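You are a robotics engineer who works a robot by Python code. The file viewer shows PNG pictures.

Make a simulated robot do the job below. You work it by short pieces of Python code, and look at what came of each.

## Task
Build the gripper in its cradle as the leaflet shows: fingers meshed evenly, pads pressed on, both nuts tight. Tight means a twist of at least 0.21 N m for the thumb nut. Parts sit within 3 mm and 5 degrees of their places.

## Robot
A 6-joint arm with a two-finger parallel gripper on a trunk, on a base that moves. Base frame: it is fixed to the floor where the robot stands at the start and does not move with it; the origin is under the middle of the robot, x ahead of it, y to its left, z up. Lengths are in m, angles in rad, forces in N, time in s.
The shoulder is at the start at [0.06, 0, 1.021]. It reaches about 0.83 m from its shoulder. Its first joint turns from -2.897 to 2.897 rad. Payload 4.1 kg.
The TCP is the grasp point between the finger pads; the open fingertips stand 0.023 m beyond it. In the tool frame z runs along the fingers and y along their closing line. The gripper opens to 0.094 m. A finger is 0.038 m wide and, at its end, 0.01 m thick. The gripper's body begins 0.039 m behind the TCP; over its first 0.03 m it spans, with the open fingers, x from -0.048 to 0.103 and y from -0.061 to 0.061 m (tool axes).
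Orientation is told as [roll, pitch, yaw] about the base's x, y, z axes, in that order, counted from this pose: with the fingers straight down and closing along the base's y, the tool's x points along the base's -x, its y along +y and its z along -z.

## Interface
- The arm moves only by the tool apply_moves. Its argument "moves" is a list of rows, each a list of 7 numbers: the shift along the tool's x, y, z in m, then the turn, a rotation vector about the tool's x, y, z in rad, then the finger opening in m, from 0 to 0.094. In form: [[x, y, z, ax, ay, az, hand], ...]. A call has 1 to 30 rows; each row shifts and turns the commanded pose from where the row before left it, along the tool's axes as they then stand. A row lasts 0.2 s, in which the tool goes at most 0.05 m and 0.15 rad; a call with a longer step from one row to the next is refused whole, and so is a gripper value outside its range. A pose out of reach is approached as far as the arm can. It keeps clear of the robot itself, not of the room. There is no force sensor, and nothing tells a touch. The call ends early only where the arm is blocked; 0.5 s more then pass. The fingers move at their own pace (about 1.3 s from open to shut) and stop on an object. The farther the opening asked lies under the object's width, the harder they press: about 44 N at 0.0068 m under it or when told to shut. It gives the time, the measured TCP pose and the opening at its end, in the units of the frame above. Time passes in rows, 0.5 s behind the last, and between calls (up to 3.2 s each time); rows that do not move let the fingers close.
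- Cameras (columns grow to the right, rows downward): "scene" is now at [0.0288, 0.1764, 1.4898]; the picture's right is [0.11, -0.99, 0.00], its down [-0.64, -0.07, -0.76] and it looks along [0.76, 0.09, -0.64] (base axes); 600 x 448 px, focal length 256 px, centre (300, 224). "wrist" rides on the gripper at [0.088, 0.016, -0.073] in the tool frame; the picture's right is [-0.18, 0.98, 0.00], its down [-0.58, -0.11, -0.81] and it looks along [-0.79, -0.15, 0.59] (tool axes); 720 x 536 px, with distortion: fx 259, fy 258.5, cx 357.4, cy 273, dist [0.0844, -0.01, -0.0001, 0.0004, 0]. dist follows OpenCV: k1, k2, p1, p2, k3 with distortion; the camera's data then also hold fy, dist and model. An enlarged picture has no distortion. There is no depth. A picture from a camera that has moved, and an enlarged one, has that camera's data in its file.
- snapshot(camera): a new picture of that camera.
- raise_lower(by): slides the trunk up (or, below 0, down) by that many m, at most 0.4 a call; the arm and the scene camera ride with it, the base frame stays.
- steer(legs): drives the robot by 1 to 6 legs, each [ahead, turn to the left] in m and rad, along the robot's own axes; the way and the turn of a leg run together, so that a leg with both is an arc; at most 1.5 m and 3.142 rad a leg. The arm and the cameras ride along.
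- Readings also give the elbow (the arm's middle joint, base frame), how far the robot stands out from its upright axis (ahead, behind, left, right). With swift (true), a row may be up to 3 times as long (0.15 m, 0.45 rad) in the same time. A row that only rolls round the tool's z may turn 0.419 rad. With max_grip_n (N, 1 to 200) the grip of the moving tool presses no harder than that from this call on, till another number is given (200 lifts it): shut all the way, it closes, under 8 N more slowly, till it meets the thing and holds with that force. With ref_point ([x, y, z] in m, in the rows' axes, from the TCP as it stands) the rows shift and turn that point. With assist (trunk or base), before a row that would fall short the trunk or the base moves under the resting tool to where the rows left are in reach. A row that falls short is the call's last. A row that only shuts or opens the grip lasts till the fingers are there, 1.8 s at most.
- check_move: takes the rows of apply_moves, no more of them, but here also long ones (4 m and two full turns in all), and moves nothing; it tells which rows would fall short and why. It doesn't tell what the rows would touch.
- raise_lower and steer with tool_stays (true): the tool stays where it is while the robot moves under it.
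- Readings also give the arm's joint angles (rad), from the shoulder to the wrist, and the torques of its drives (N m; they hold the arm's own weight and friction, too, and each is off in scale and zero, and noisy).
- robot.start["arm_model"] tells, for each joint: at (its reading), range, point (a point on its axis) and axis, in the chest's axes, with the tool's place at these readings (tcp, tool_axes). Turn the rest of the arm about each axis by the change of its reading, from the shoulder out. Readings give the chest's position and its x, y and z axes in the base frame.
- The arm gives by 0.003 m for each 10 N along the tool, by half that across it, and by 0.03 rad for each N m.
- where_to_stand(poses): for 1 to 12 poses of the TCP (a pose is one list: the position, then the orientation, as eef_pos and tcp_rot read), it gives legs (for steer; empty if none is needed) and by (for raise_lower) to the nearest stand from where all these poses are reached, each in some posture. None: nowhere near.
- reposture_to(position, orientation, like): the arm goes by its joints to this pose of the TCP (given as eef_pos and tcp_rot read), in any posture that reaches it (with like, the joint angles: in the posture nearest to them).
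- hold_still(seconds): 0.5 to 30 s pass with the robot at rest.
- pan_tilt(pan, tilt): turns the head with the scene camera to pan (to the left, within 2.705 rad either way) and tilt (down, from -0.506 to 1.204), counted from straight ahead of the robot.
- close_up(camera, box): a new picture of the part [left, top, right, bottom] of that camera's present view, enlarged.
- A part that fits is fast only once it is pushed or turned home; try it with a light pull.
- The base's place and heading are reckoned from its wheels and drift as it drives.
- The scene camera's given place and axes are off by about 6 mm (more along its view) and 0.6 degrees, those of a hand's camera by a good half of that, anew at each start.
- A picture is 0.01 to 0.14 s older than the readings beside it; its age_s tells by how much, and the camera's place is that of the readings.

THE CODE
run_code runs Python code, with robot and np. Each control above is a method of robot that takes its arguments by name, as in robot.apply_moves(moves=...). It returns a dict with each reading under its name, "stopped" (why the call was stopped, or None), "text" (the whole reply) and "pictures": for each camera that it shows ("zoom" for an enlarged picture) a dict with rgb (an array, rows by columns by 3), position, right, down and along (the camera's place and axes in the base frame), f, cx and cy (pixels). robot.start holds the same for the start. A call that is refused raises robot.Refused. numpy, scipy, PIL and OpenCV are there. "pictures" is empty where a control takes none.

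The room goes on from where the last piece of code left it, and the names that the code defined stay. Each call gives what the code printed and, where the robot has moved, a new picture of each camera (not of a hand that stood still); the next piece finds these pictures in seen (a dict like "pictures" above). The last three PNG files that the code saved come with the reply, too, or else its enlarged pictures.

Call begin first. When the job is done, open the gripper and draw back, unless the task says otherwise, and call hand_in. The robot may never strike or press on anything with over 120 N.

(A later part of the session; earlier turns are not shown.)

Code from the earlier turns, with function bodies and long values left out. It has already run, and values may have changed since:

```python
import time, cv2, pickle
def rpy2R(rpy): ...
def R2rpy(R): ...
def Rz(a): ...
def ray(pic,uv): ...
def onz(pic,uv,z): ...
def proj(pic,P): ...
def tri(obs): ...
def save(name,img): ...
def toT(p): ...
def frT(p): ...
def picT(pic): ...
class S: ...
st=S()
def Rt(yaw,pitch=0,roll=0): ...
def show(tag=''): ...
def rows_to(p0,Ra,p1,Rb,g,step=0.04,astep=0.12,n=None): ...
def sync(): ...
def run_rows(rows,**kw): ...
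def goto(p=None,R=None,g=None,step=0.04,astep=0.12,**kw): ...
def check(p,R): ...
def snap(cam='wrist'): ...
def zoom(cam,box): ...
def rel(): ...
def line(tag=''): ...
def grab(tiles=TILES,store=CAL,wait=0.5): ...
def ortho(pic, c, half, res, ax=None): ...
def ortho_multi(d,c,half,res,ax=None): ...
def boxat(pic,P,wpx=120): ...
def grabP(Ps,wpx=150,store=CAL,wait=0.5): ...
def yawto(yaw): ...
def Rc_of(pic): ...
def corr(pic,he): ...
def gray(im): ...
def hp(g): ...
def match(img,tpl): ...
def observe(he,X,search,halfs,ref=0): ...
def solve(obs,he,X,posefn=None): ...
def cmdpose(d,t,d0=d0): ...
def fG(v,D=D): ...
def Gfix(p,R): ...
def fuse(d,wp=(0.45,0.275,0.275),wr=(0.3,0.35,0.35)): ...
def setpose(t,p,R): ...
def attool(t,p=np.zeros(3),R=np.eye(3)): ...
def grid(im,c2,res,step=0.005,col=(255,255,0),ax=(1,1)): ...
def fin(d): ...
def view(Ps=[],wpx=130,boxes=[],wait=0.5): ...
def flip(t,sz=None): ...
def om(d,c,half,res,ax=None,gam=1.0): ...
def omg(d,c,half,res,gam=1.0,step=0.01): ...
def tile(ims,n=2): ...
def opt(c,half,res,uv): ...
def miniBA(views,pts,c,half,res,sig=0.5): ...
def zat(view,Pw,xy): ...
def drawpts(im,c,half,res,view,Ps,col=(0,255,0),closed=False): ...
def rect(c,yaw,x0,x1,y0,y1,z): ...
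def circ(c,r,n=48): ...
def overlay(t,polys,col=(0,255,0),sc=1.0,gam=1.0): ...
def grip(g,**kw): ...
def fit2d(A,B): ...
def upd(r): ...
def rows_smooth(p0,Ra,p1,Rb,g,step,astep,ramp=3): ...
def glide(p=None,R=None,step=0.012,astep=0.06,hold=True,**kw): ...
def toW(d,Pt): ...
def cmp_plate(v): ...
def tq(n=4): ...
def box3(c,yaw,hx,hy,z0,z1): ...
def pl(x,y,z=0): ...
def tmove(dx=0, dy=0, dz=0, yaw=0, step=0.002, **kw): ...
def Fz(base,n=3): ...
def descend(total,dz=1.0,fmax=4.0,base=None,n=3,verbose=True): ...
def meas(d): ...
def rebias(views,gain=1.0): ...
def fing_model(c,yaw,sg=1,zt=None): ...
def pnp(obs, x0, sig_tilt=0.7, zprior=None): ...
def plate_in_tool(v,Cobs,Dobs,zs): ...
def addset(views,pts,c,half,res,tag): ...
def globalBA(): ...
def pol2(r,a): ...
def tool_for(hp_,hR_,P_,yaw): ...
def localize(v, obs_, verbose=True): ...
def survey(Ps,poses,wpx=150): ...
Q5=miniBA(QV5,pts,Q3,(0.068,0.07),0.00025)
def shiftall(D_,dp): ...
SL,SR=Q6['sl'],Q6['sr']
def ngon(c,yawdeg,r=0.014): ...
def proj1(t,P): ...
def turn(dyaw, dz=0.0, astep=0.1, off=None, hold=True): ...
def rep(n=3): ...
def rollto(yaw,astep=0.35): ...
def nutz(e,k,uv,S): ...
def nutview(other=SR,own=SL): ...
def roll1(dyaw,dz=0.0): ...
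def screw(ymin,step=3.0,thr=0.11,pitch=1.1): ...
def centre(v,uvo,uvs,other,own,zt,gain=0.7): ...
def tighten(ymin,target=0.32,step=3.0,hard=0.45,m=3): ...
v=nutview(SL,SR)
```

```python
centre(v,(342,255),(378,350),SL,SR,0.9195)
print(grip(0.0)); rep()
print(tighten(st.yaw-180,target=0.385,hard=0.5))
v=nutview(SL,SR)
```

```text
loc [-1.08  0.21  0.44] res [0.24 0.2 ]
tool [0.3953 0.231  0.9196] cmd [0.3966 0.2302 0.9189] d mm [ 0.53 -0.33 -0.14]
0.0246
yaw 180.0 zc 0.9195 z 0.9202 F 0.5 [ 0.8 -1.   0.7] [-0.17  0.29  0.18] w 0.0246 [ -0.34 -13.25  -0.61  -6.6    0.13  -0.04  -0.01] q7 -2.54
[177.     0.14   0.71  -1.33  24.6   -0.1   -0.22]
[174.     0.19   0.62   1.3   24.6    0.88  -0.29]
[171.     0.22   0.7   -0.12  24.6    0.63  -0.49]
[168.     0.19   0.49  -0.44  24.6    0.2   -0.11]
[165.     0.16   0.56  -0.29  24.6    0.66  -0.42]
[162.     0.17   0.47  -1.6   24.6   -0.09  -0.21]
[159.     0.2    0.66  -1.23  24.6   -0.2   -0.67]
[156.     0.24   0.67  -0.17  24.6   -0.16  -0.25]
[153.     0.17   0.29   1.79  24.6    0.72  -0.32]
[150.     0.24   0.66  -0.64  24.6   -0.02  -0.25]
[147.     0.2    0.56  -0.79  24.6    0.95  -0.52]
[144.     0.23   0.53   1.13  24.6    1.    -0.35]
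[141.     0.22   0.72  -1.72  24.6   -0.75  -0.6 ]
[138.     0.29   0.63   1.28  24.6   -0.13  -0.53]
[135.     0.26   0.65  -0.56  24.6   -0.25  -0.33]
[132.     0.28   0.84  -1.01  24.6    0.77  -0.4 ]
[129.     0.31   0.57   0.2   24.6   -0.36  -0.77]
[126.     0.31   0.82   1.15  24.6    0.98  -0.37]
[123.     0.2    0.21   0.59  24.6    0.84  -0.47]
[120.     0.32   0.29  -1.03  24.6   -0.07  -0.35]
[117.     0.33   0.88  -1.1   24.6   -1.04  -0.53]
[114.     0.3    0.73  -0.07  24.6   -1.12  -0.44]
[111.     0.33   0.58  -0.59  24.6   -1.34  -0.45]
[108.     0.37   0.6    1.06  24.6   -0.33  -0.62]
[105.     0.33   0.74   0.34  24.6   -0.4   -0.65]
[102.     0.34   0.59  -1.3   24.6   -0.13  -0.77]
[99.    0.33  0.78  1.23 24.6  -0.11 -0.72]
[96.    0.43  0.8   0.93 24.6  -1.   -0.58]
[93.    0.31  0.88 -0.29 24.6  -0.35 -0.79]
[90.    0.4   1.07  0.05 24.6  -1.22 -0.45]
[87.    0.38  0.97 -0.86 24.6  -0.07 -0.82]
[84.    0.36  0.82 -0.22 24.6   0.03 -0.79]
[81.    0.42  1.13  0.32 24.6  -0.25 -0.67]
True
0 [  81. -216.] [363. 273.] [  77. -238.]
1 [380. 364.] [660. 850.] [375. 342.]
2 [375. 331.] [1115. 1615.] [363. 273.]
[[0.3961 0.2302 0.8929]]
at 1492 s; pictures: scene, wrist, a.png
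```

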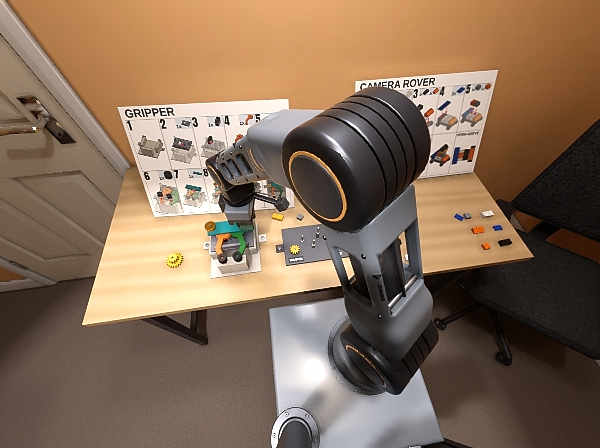

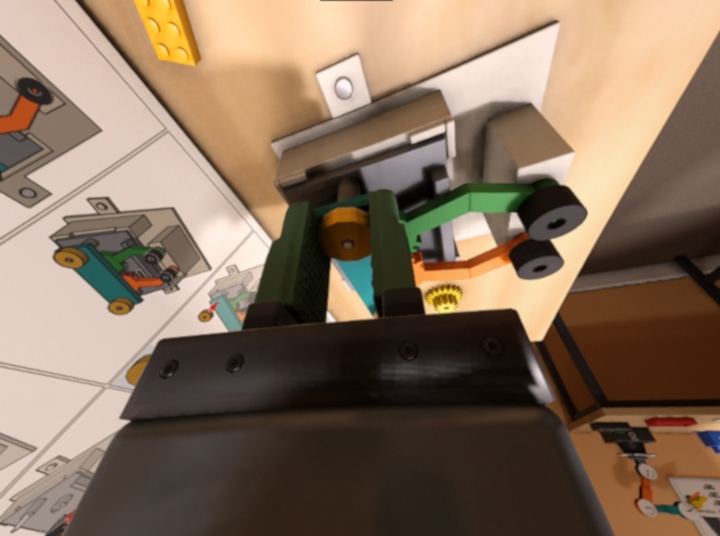

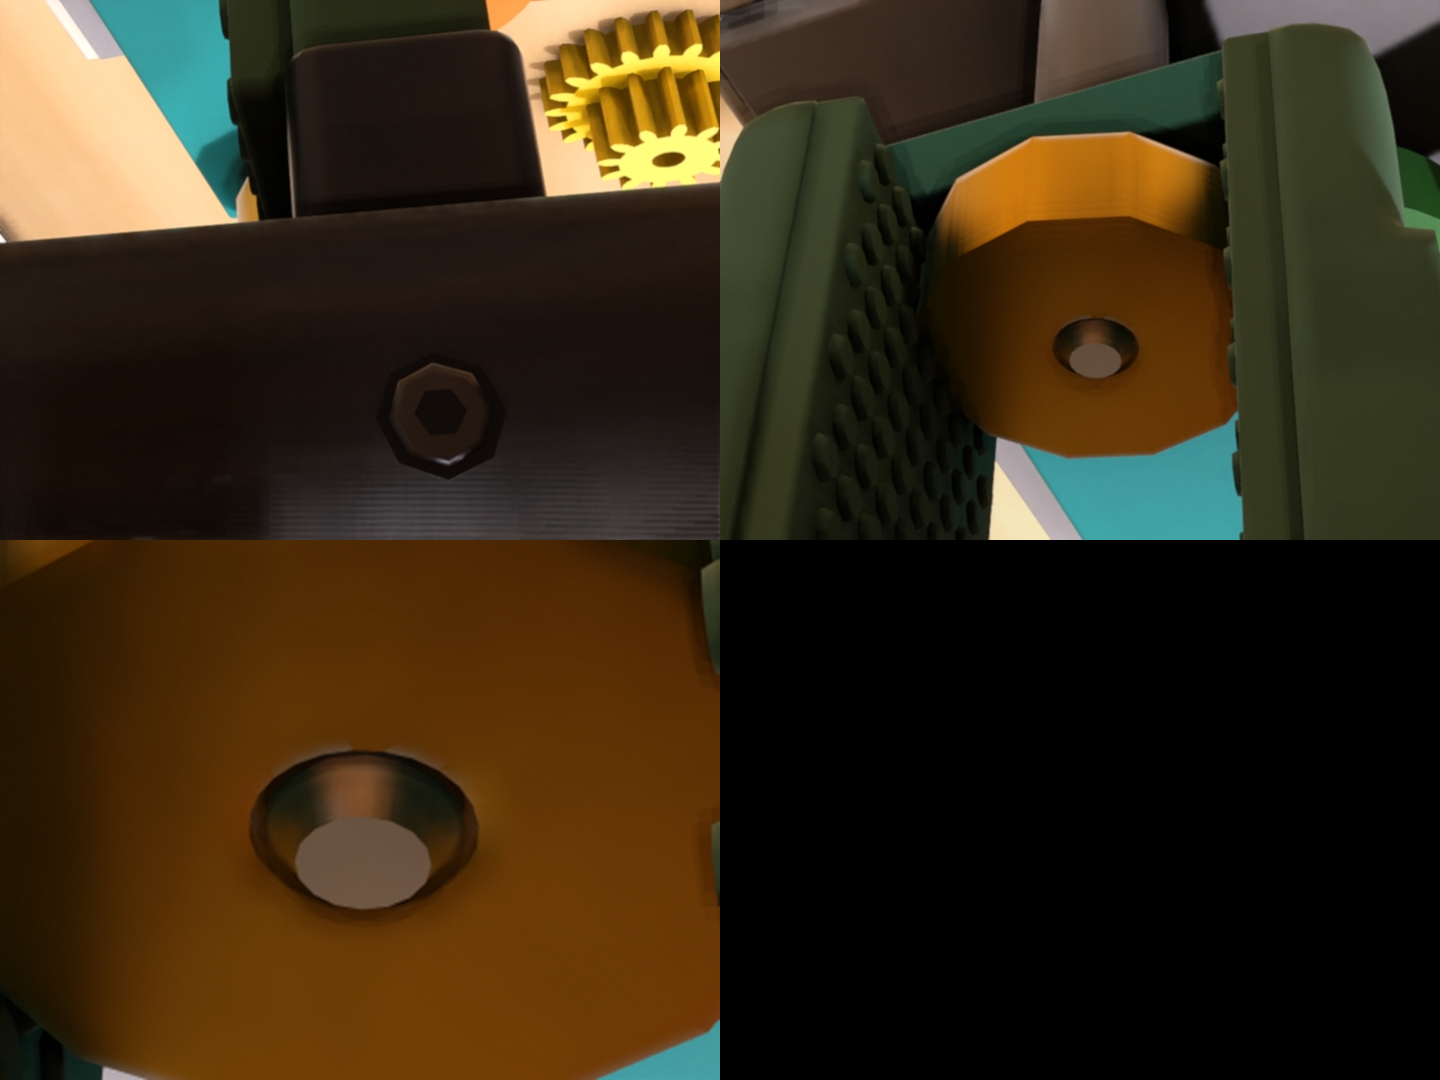

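```python
roll1(0.8)
print(grip(0.045))
glide(st.cp+[0,0,0.055],step=0.008)
st.g=0.094
print(grip(0.094))
V7=[]
for (x,y,z,yaw) in [(0.36,0.277,0.985,90),(0.35,0.277,0.985,180),(0.36,0.277,0.985,90+180-360),(0.39,0.277,0.985,0)]:
    yawto(yaw); goto([x,y,z],Rt(yaw)); V7.append(view([SL,SR,Q5['op'],Q5['gp'],[0.37,0.277,0.88]],wpx=130)); show()
ims=[omg(d,np.array([0.36,0.277,0.8983]),0.085,0.00022) for d in V7]
save('a.png',tile(ims,2))
save('b.png',tile([d['W']['rgb'] for d in V7],2))
```

```text
0.0452
0.0938
 p [0.3607 0.2753 0.9865] rpy [ 0.34  0.17 89.81] w 0.0938 | cmd-err mm [ 0.71 -1.66  1.5 ] deg [-0.17  0.34 -0.19] q [-0.74  0.23  0.    1.92  0.    1.   -0.83] tq [ -0.09 -12.55  -0.39  -7.43   0.15  -0.02   0.  ]
 p [0.3505 0.2763 0.9851] rpy [  -0.23    0.   -180.  ] w 0.0938 | cmd-err mm [ 0.48 -0.69  0.1 ] deg [0.23 0.   0.  ] q [-0.76  0.21  0.    1.95  0.    0.98 -2.38] tq [ -0.15 -12.24  -0.51  -7.56   0.1   -0.05   0.03]
 p [0.3596 0.277  0.9844] rpy [ -0.11   0.17 -89.87] w 0.0938 | cmd-err mm [-0.42  0.02 -0.6 ] deg [0.17 0.11 0.13] q [-0.74  0.23  0.    1.92  0.    0.99  2.31] tq [ -0.36 -12.54  -0.41  -7.59   0.15  -0.11  -0.05]
 p [0.3901 0.2763 0.9844] rpy [-0.17  0.11 -0.15] w 0.0938 | cmd-err mm [ 0.1  -0.74 -0.6 ] deg [-0.17  0.11 -0.15] q [-0.7   0.29  0.    1.83  0.    1.02  0.7 ] tq [ -0.21 -13.38  -0.36  -7.53   0.17  -0.02   0.03]
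at 1516 s; pictures: scene, wrist, a.png, b.png
```

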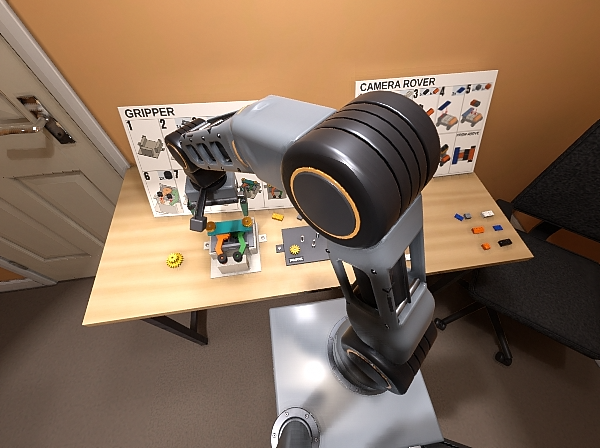

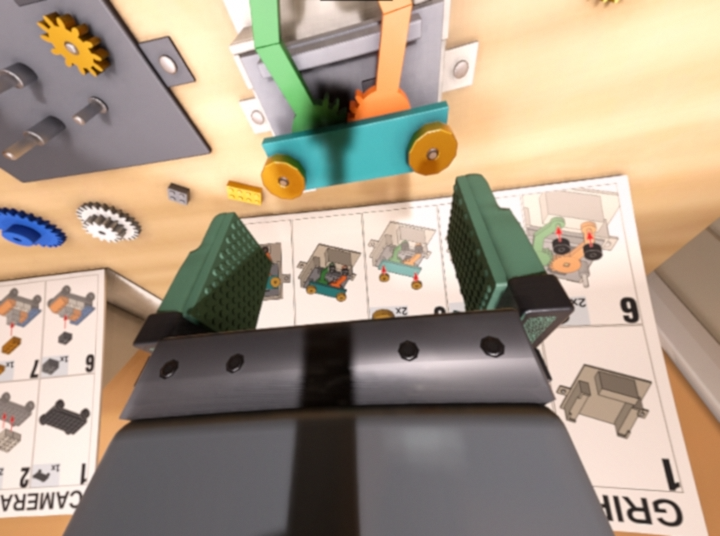

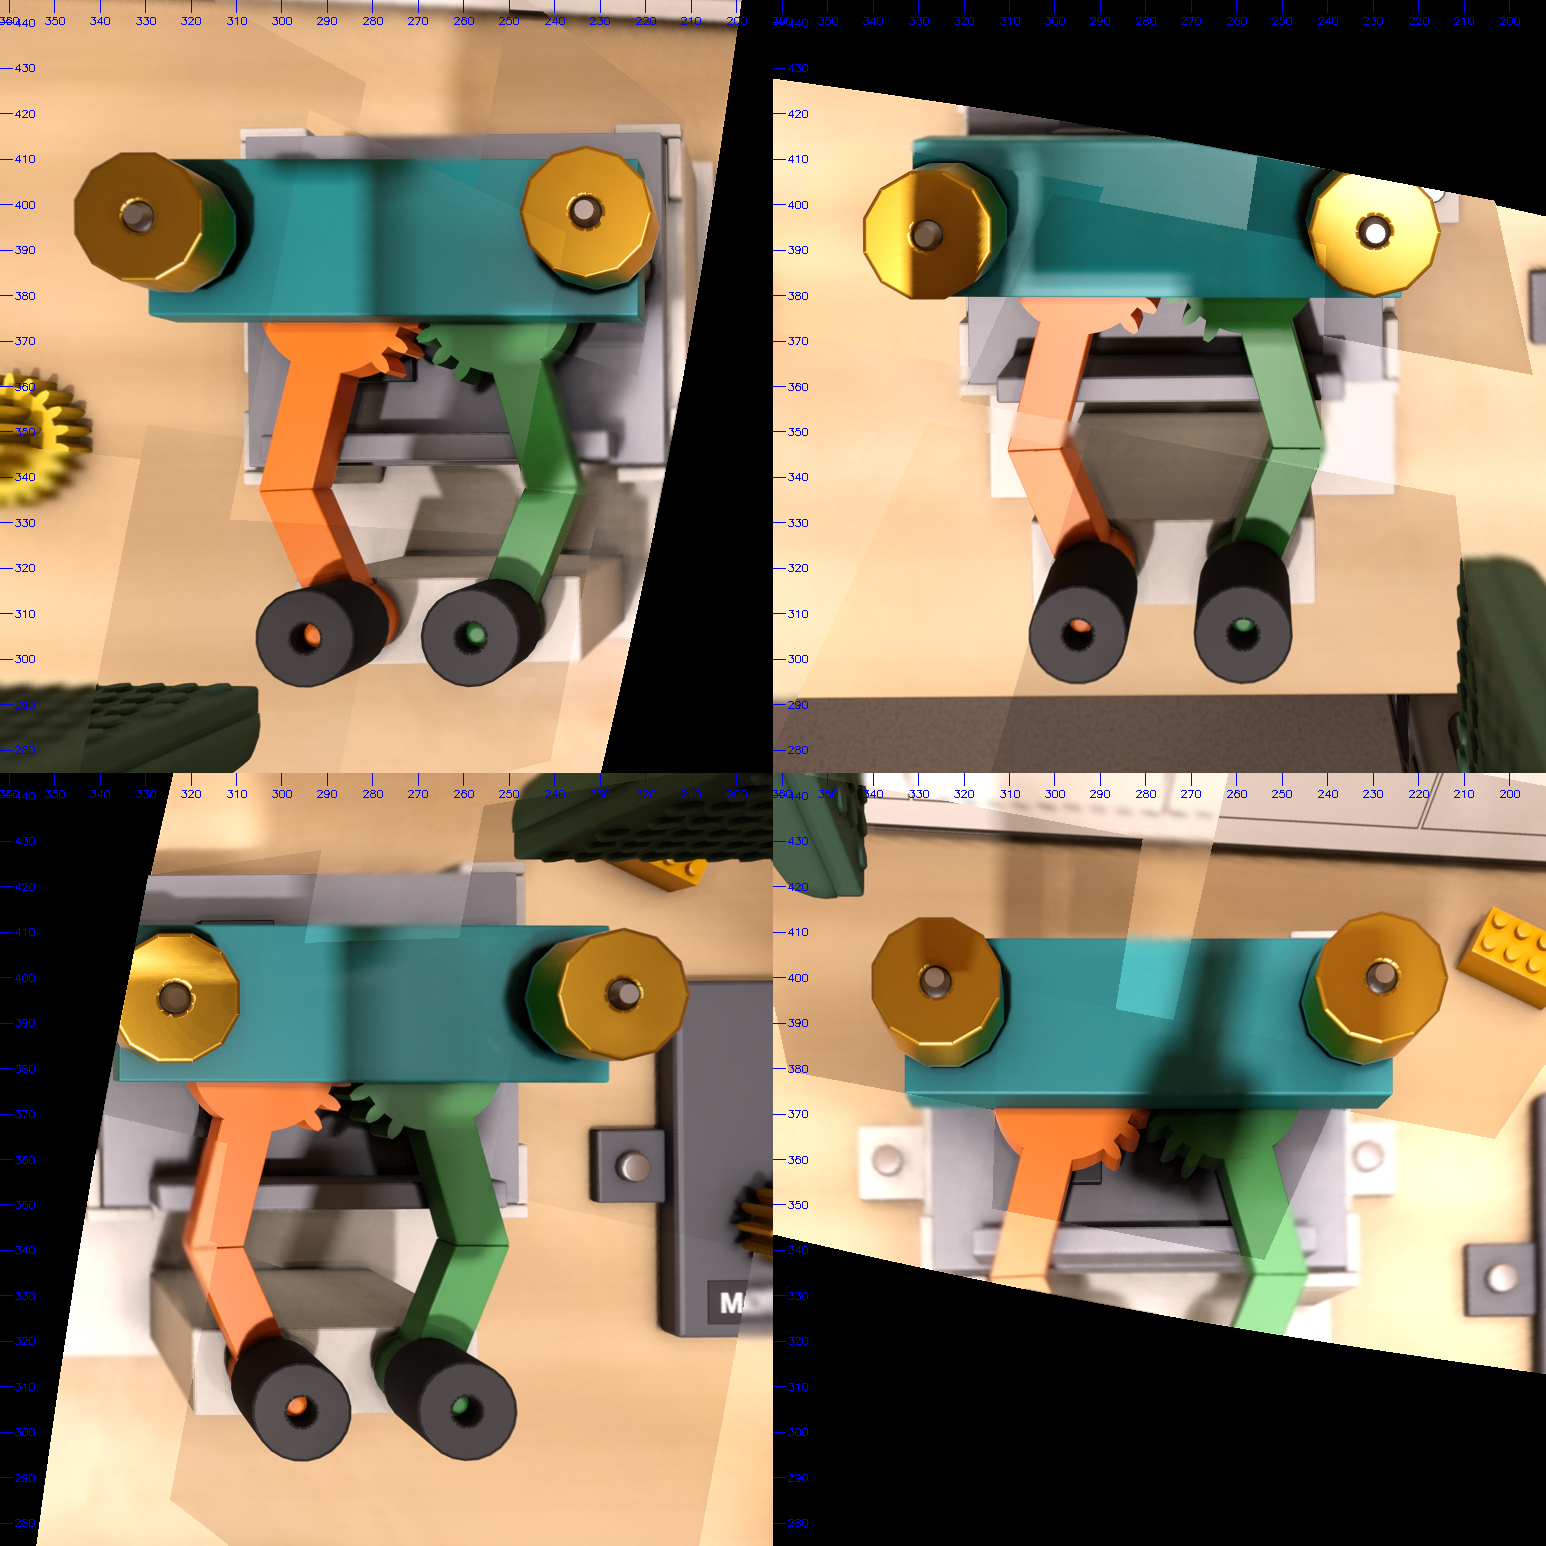

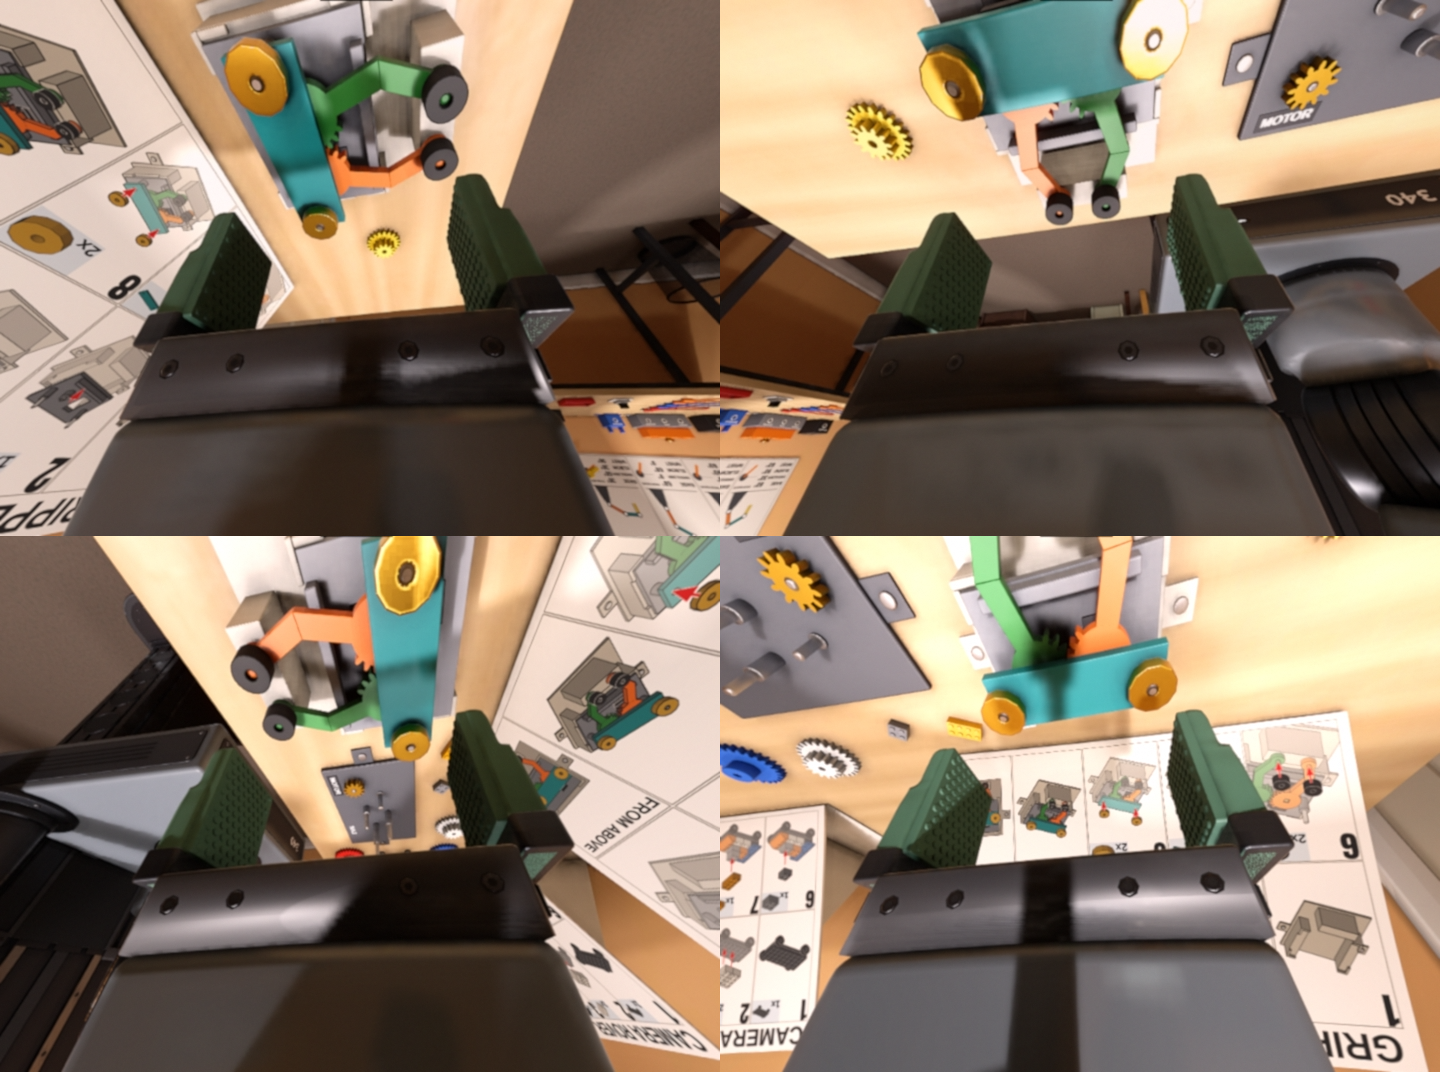

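```python
goto([0.40,0.16,0.99],Rt(0)); 
v=view([],boxes=[]); save('a.png',v['W']['rgb']); show()
```

```text
p [0.3998 0.1588 0.989 ] rpy [-0.17  0.11 -0.15] w 0.0938 | cmd-err mm [-0.24 -1.21 -1.  ] deg [-0.17  0.11 -0.15] q [-0.44  0.13  0.    2.04 -0.    0.97  0.44] tq [ -0.45 -10.64  -0.45  -7.65   0.15  -0.02   0.03]
at 1518 s; pictures: scene, wrist, a.png
```

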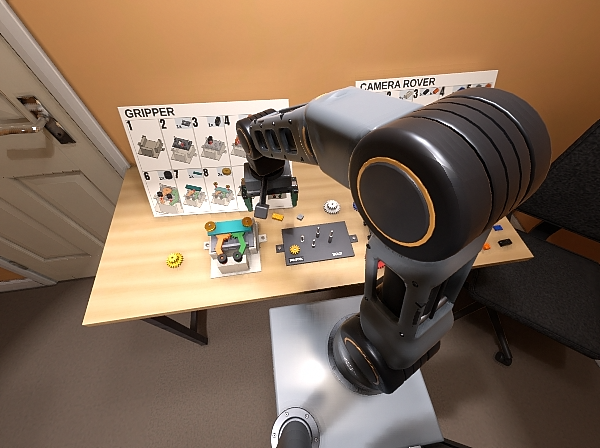

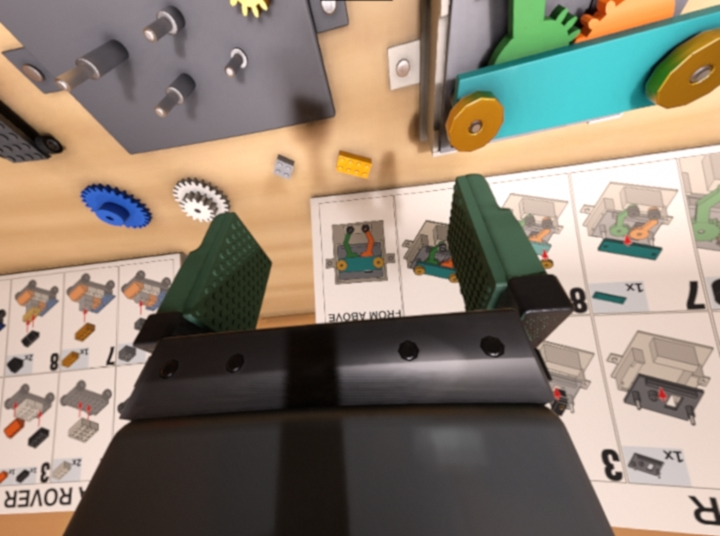

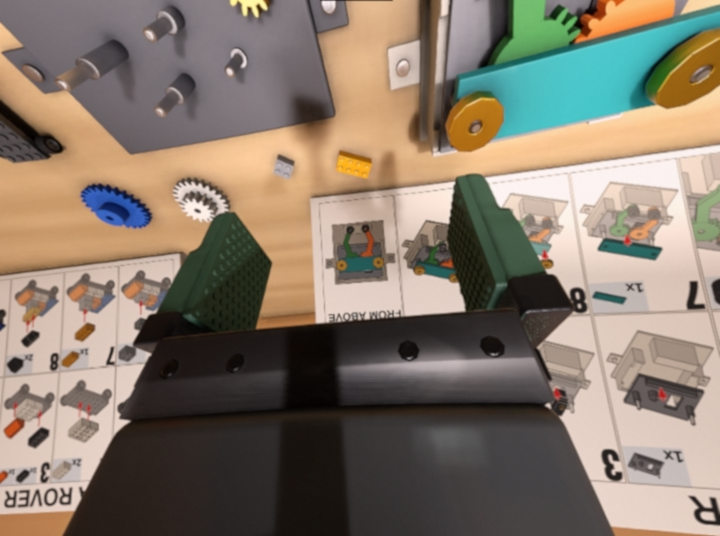

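```python
t=zoom('wrist',[305,212,415,294])
im=cv2.resize(t['rgb'],None,fx=2,fy=2,interpolation=cv2.INTER_CUBIC)
save('a.png',im); print(im.shape)
```

```text
(1080, 1440, 3)
at 1518 s; pictures: a.png
```

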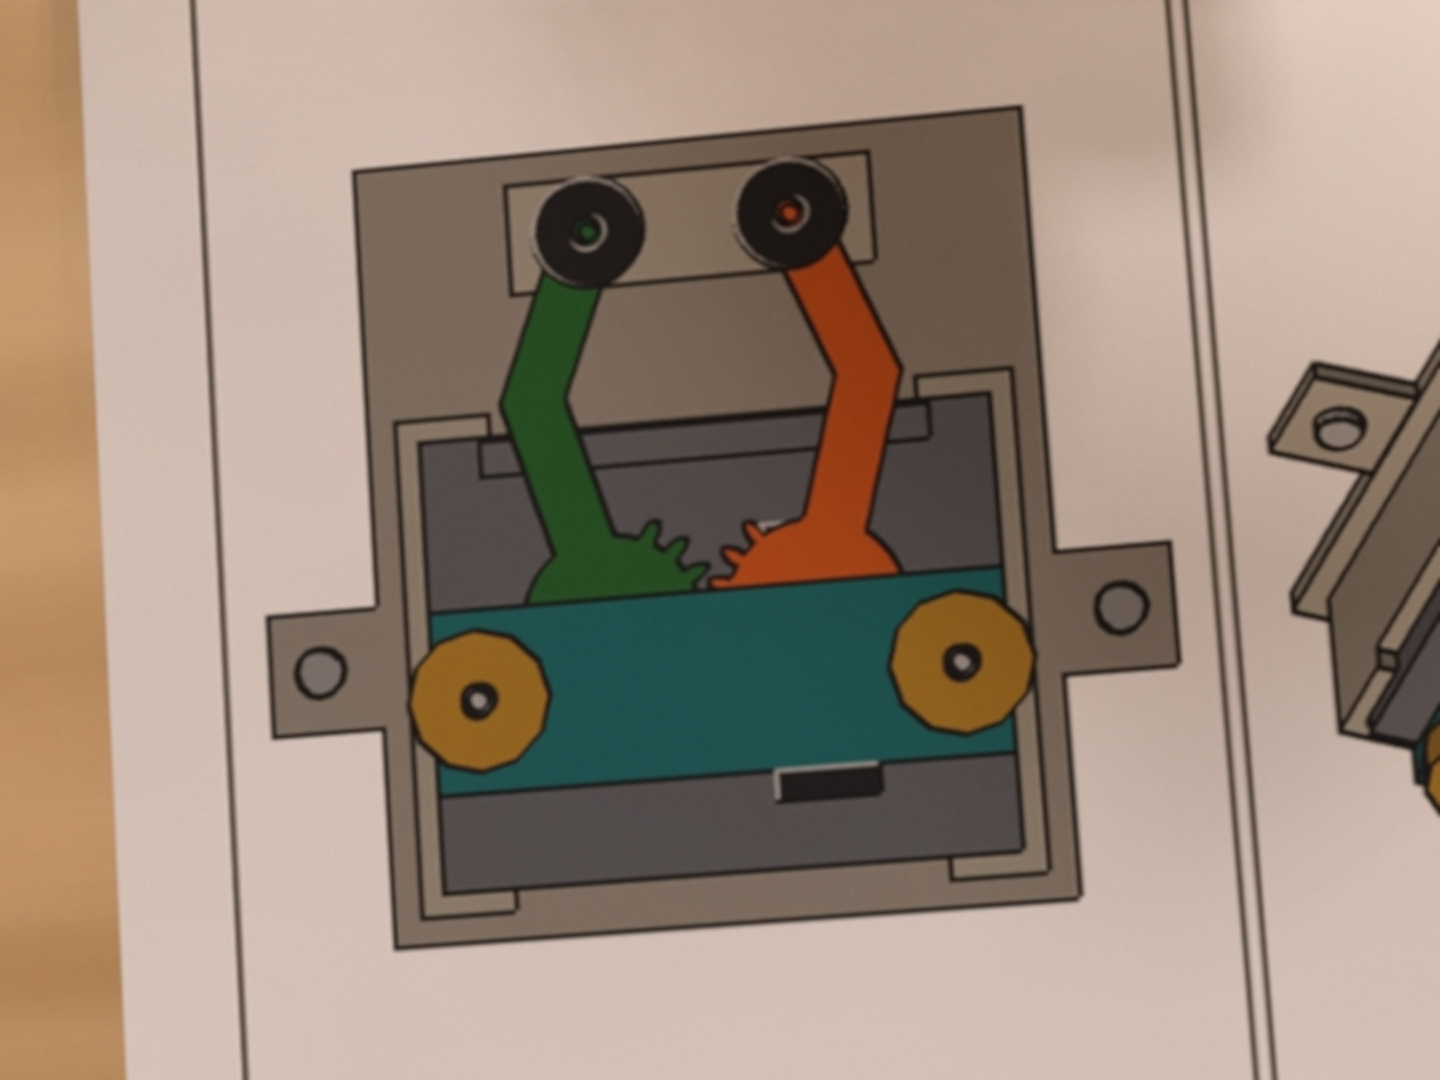

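```python
c7=np.array([0.36,0.277,0.8983])
Q7=miniBA(V7,{'op':[(305,637),(303,635),(302,639),None],'gp':[(470,637),(470,634),(468,638),None],'sl':[(135,214),(154,236),(175,226),(161,206)],'sr':[(584,210),(602,233),(628,220),(611,201)]},c7,0.085,0.00022)
def platefr(Q):
    m=(Q['sl']+Q['sr'])/2; ey=Q['sl']-Q['sr']; ey[2]=0; ey/=np.linalg.norm(ey); ex=np.array([ey[1],-ey[0],0])
    print('mid',m.round(4),'yaw %.2f'%np.degrees(np.arctan2(ex[1],ex[0])))
    for k in Q: print(k,(np.array([(Q[k]-m)@ex,(Q[k]-m)@ey,Q[k][2]-m[2]])*1000).round(1))
platefr(Q5); platefr(Q7)
```

```text
view offsets [[-0.06, -0.1, 0.0], [-0.1, 0.17, 0.21], [0.23, -0.1, -0.27], [-0.06, 0.03, 0.04]]
op [304.5 295.4 897.8] [0.23, 0.26, 0.1]
gp [304.6 258.7 897.7] [0.04, 0.04, 0.03]
sl [394.9 325.2 905.8] [0.16, 0.28, 0.23, 0.06]
sr [395.8 231.1 906.3] [0.11, 0.1, 0.16, 0.05]
mid [0.3957 0.2771 0.9064] yaw 0.40
oh [-12.9  20.1 -22.9]
gh [-13.1 -20.1 -22.7]
op [-90.7  20.1  -8.1]
gp [-90.8 -21.3  -8.2]
sl [ 0.  46.8 -0. ]
sr [  0.  -46.8   0. ]
mid [0.3953 0.2781 0.906 ] yaw 0.52
op [-90.6  18.1  -8.2]
gp [-90.9 -18.6  -8.3]
sl [ 0.  47.1 -0.3]
sr [  0.  -47.1   0.3]
at 1518 s; pictures: none, as the robot has not moved
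```

```python
st.g=0.06
goto([0.3045,0.242,0.985],Rt(0)); print(grip(0.06))
goto([0.3045,0.242,0.935],Rt(0),step=0.015)
v=view([Q7['op'],Q7['gp'],Q7['sr'],Q7['sl']],wpx=130); show()
for k,t in enumerate(v['T']): print(k,[proj1(t,Q7[n]).round(0) for n in ('op','gp','sr','sl')])
save('a.png',tile([t['rgb'] for t in v['T']],2))
```

```text
0.0599
 p [0.3056 0.242  0.9346] rpy [-0.17  0.29 -0.2 ] w 0.0599 | cmd-err mm [ 1.05  0.02 -0.4 ] deg [-0.17  0.29 -0.2 ] q [-0.78  0.14  0.    2.21  0.    0.79  0.78] tq [ -0.63 -10.62  -0.4   -7.     0.17  -0.04  -0.03]
0 [array([368., 269.]), array([-57., 333.]), array([-176.,  926.]), array([543., 854.])]
1 [array([783., 201.]), array([364., 264.]), array([246., 849.]), array([955., 778.])]
2 [array([ 897., -377.]), array([ 479., -313.]), array([361., 270.]), array([1069.,  200.])]
3 [array([ 195., -318.]), array([-231., -253.]), array([-351.,  341.]), array([370., 269.])]
at 1521 s; pictures: scene, wrist, a.png
```

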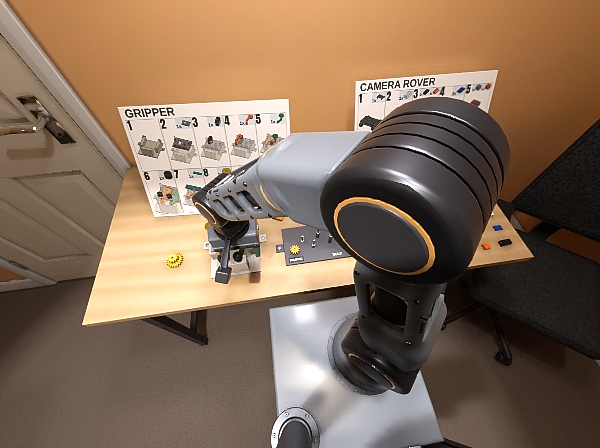

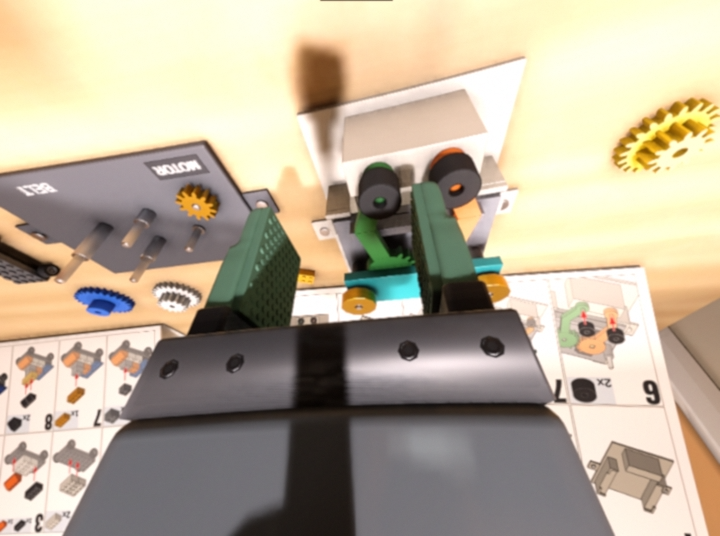

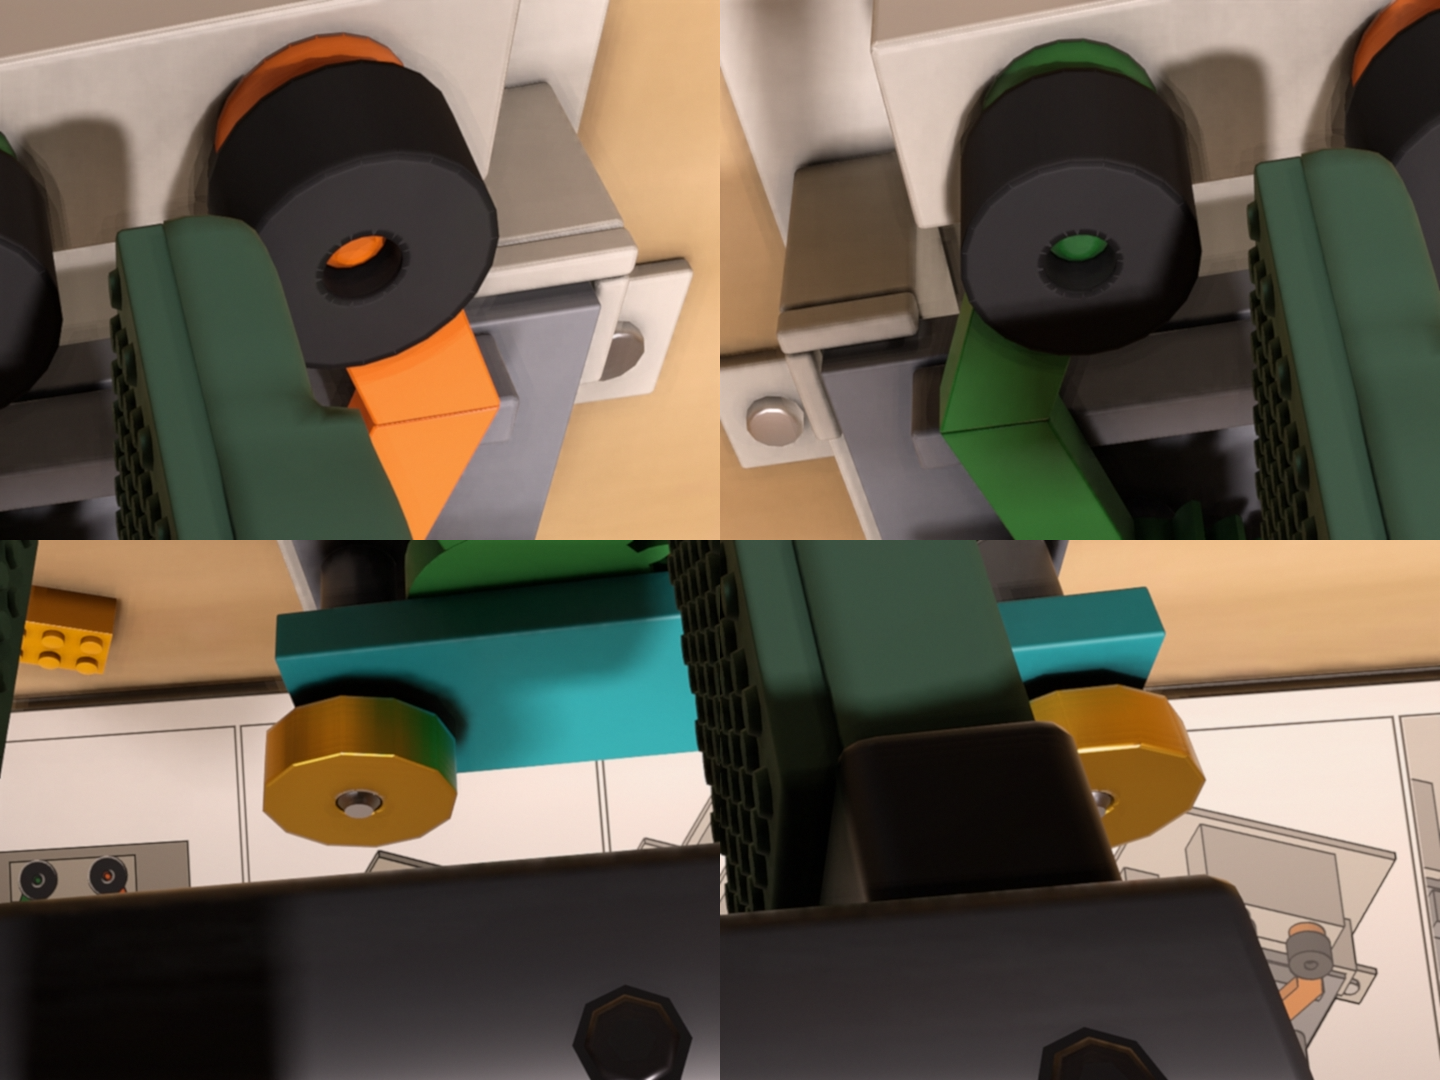

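```python
glide([0.3045,0.2412,0.924],step=0.003)
base=tq(4)
ok,_=descend(7.5,1.5,fmax=2.5,base=base); print(ok)
def padview():
    v=view([Q7['op'],Q7['gp'],Q7['sr'],[0.3045,0.235,0.876]],wpx=130); show()
    for k,t in enumerate(v['T']): print(k,[proj1(t,Q7[n]).round(0) for n in ('op','gp','sr','sl')])
    save('a.png',tile([t['rgb'] for t in v['T']],2)); return v
v=padview()
```

```text
z 0.9225 F -0.1 [ 0.  -1.6  0.3] [-0.17  0.29 -0.2 ] [ -0.1  -10.55  -0.39  -6.6    0.14  -0.04   0.  ]
z 0.9210 F -0.4 [-0.4 -1.3  1.8] [-0.17  0.29 -0.2 ] [ -0.19 -10.64  -0.48  -6.45   0.15  -0.04  -0.03]
z 0.9195 F -0.2 [ 0.5 -0.6 -0.1] [-0.17  0.29 -0.2 ] [ -0.29 -10.56  -0.44  -6.41   0.15  -0.06   0.02]
z 0.9180 F -0.9 [ 0.2  1.1 -0.5] [-0.17  0.29 -0.2 ] [ -0.32 -10.81  -0.25  -6.35   0.17  -0.03  -0.01]
z 0.9165 F -0.5 [-0.2 -0.6  1. ] [-0.17  0.29 -0.2 ] [ -0.31 -10.67  -0.36  -6.55   0.18  -0.03  -0.01]
True
 p [0.3043 0.2406 0.9175] rpy [-0.17  0.29 -0.2 ] w 0.0599 | cmd-err mm [-0.2  -0.61  1.  ] deg [-0.17  0.29 -0.2 ] q [-0.78  0.18  0.    2.23  0.    0.73  0.78] tq [ -0.33 -10.68  -0.2   -6.43   0.15  -0.05  -0.01]
0 [array([366., 270.]), array([-96., 333.]), array([-231.,  903.]), array([528., 837.])]
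1 [array([818., 206.]), array([360., 268.]), array([227., 833.]), array([979., 768.])]
2 [array([ 949., -351.]), array([ 492., -289.]), array([359., 275.]), array([1109.,  210.])]
3 [array([1081.,  332.]), array([624., 394.]), array([491., 958.]), array([1242.,  893.])]
at 1535 s; pictures: scene, wrist, a.png
```

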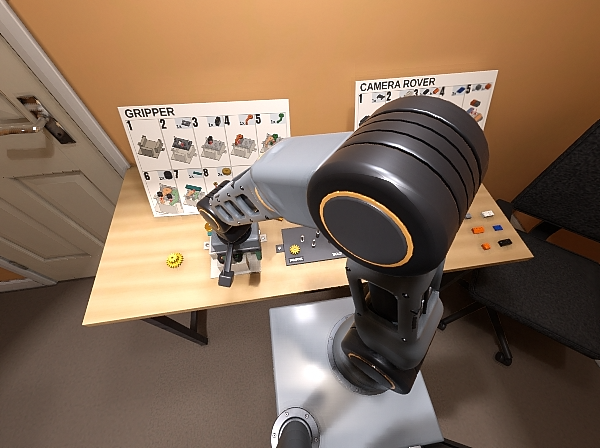

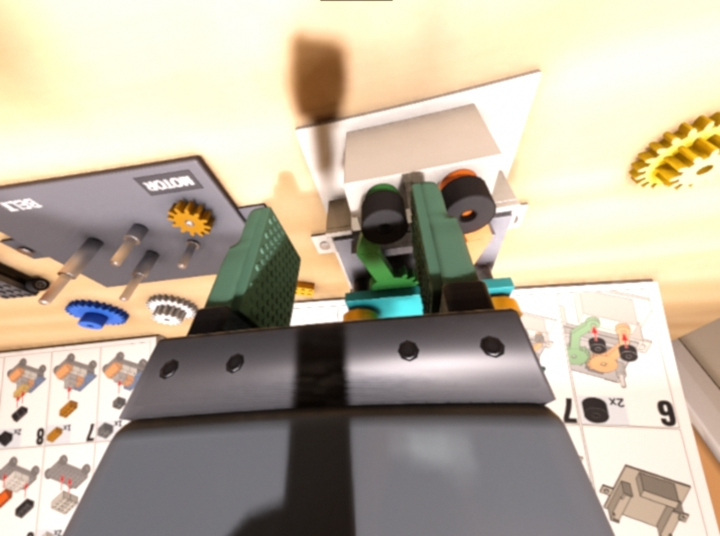

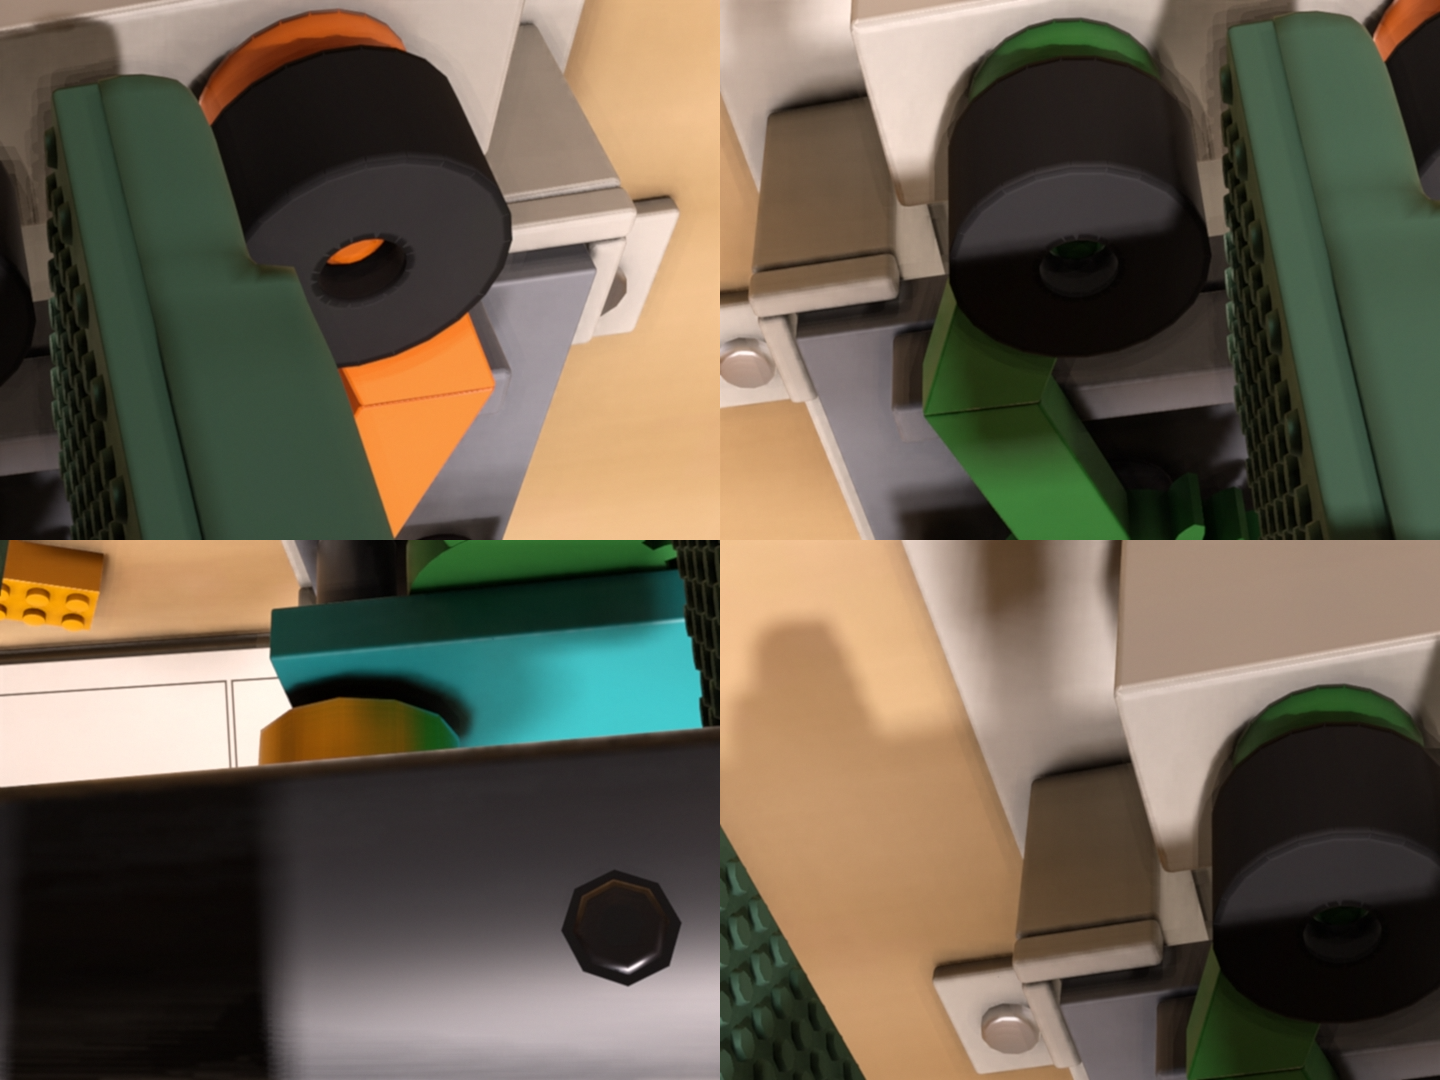

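```python
v0=v
glide(st.cp+[0,-0.0022,0],step=0.001); print(tq(3))
glide(st.cp+[0,-0.001,0],step=0.001); print(tq(3))
v=padview()
```

```text
[ -0.14 -10.67  -0.37  -6.32   0.15  -0.06  -0.01]
[ -0.19 -10.38  -0.47  -6.58   0.18  -0.02   0.02]
 p [0.3031 0.2382 0.9175] rpy [-0.17  0.29 -0.2 ] w 0.0599 | cmd-err mm [-1.44  0.18  1.  ] deg [-0.17  0.29 -0.2 ] q [-0.78  0.18  0.    2.24  0.    0.73  0.78] tq [  0.1  -10.54  -0.43  -6.52   0.16  -0.01   0.03]
0 [array([367., 272.]), array([-98., 335.]), array([-248.,  907.]), array([515., 841.])]
1 [array([824., 205.]), array([363., 267.]), array([215., 834.]), array([970., 769.])]
2 [array([ 970., -354.]), array([ 510., -292.]), array([363., 273.]), array([1116.,  208.])]
3 [array([1085.,  333.]), array([626., 396.]), array([478., 961.]), array([1231.,  896.])]
at 1539 s; pictures: scene, wrist, a.png
```

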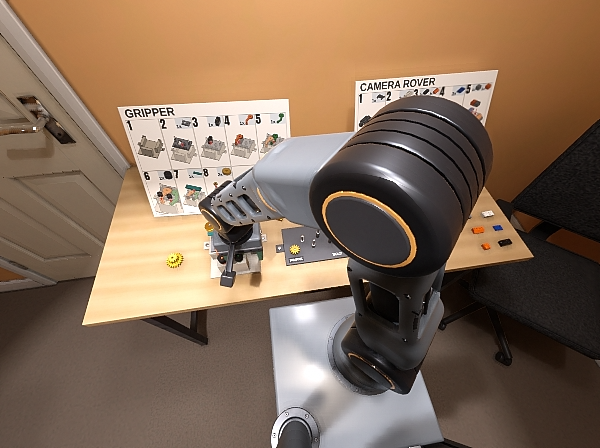

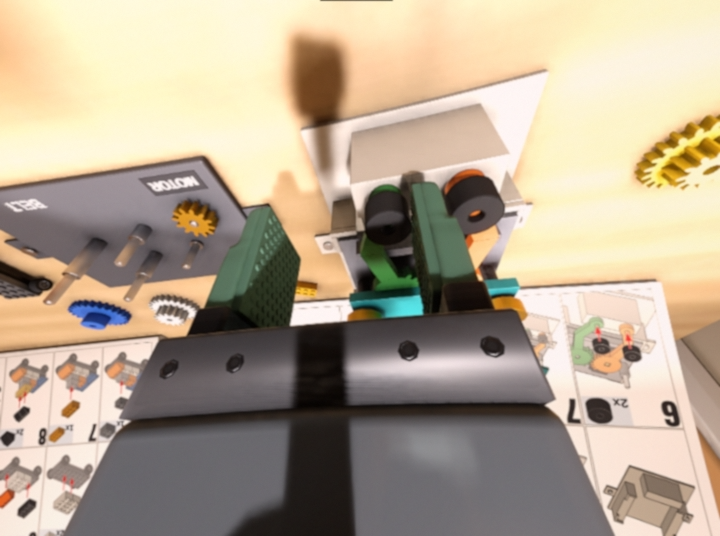

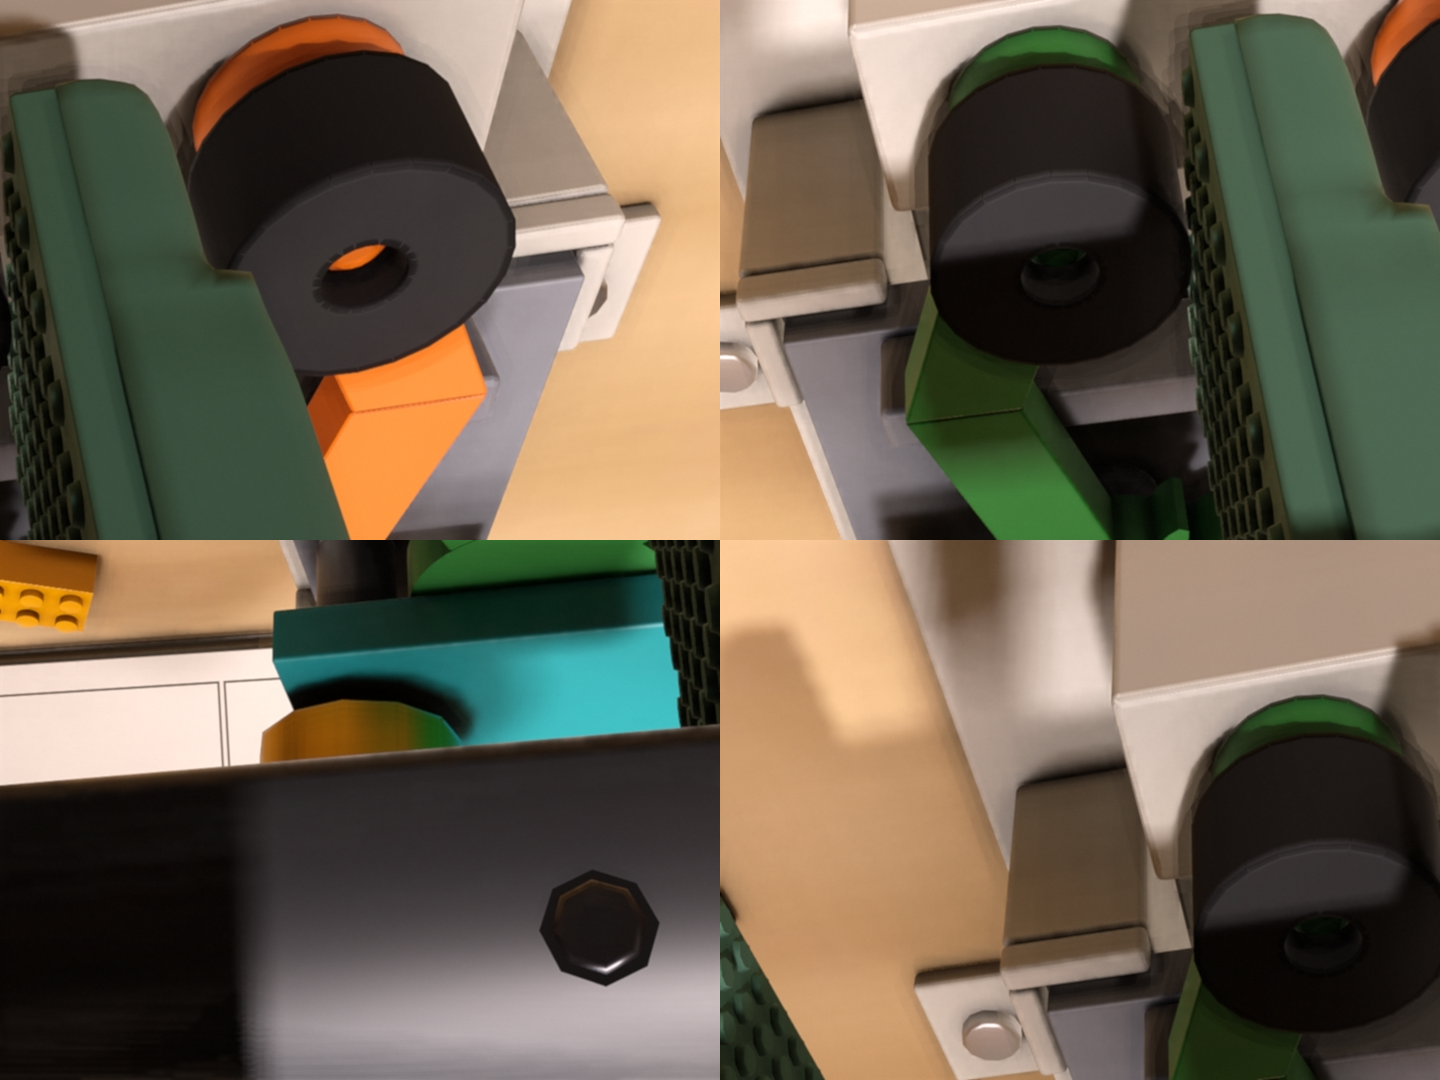

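```python
glide(st.cp+[0,0.0045,0],step=0.001); print(tq(3))
glide(st.cp+[0,0.001,0],step=0.001); print(tq(3))
v=padview()
```

```text
[ -0.15 -10.71  -0.48  -6.45   0.15  -0.04  -0.01]
[ -0.23 -10.77  -0.48  -6.17   0.13  -0.05   0.  ]
 p [0.3046 0.2436 0.9179] rpy [-0.17  0.29 -0.2 ] w 0.0599 | cmd-err mm [0.1  0.11 1.4 ] deg [-0.17  0.29 -0.2 ] q [-0.78  0.19  0.    2.22  0.    0.73  0.79] tq [ -0.31 -10.77  -0.42  -6.59   0.13  -0.06   0.01]
0 [array([369., 271.]), array([-92., 334.]), array([-216.,  904.]), array([542., 839.])]
1 [array([817., 207.]), array([360., 269.]), array([238., 833.]), array([988., 768.])]
2 [array([ 937., -353.]), array([ 481., -290.]), array([359., 273.]), array([1108.,  208.])]
3 [array([1075.,  332.]), array([618., 395.]), array([496., 959.]), array([1246.,  894.])]
at 1544 s; pictures: scene, wrist, a.png
```

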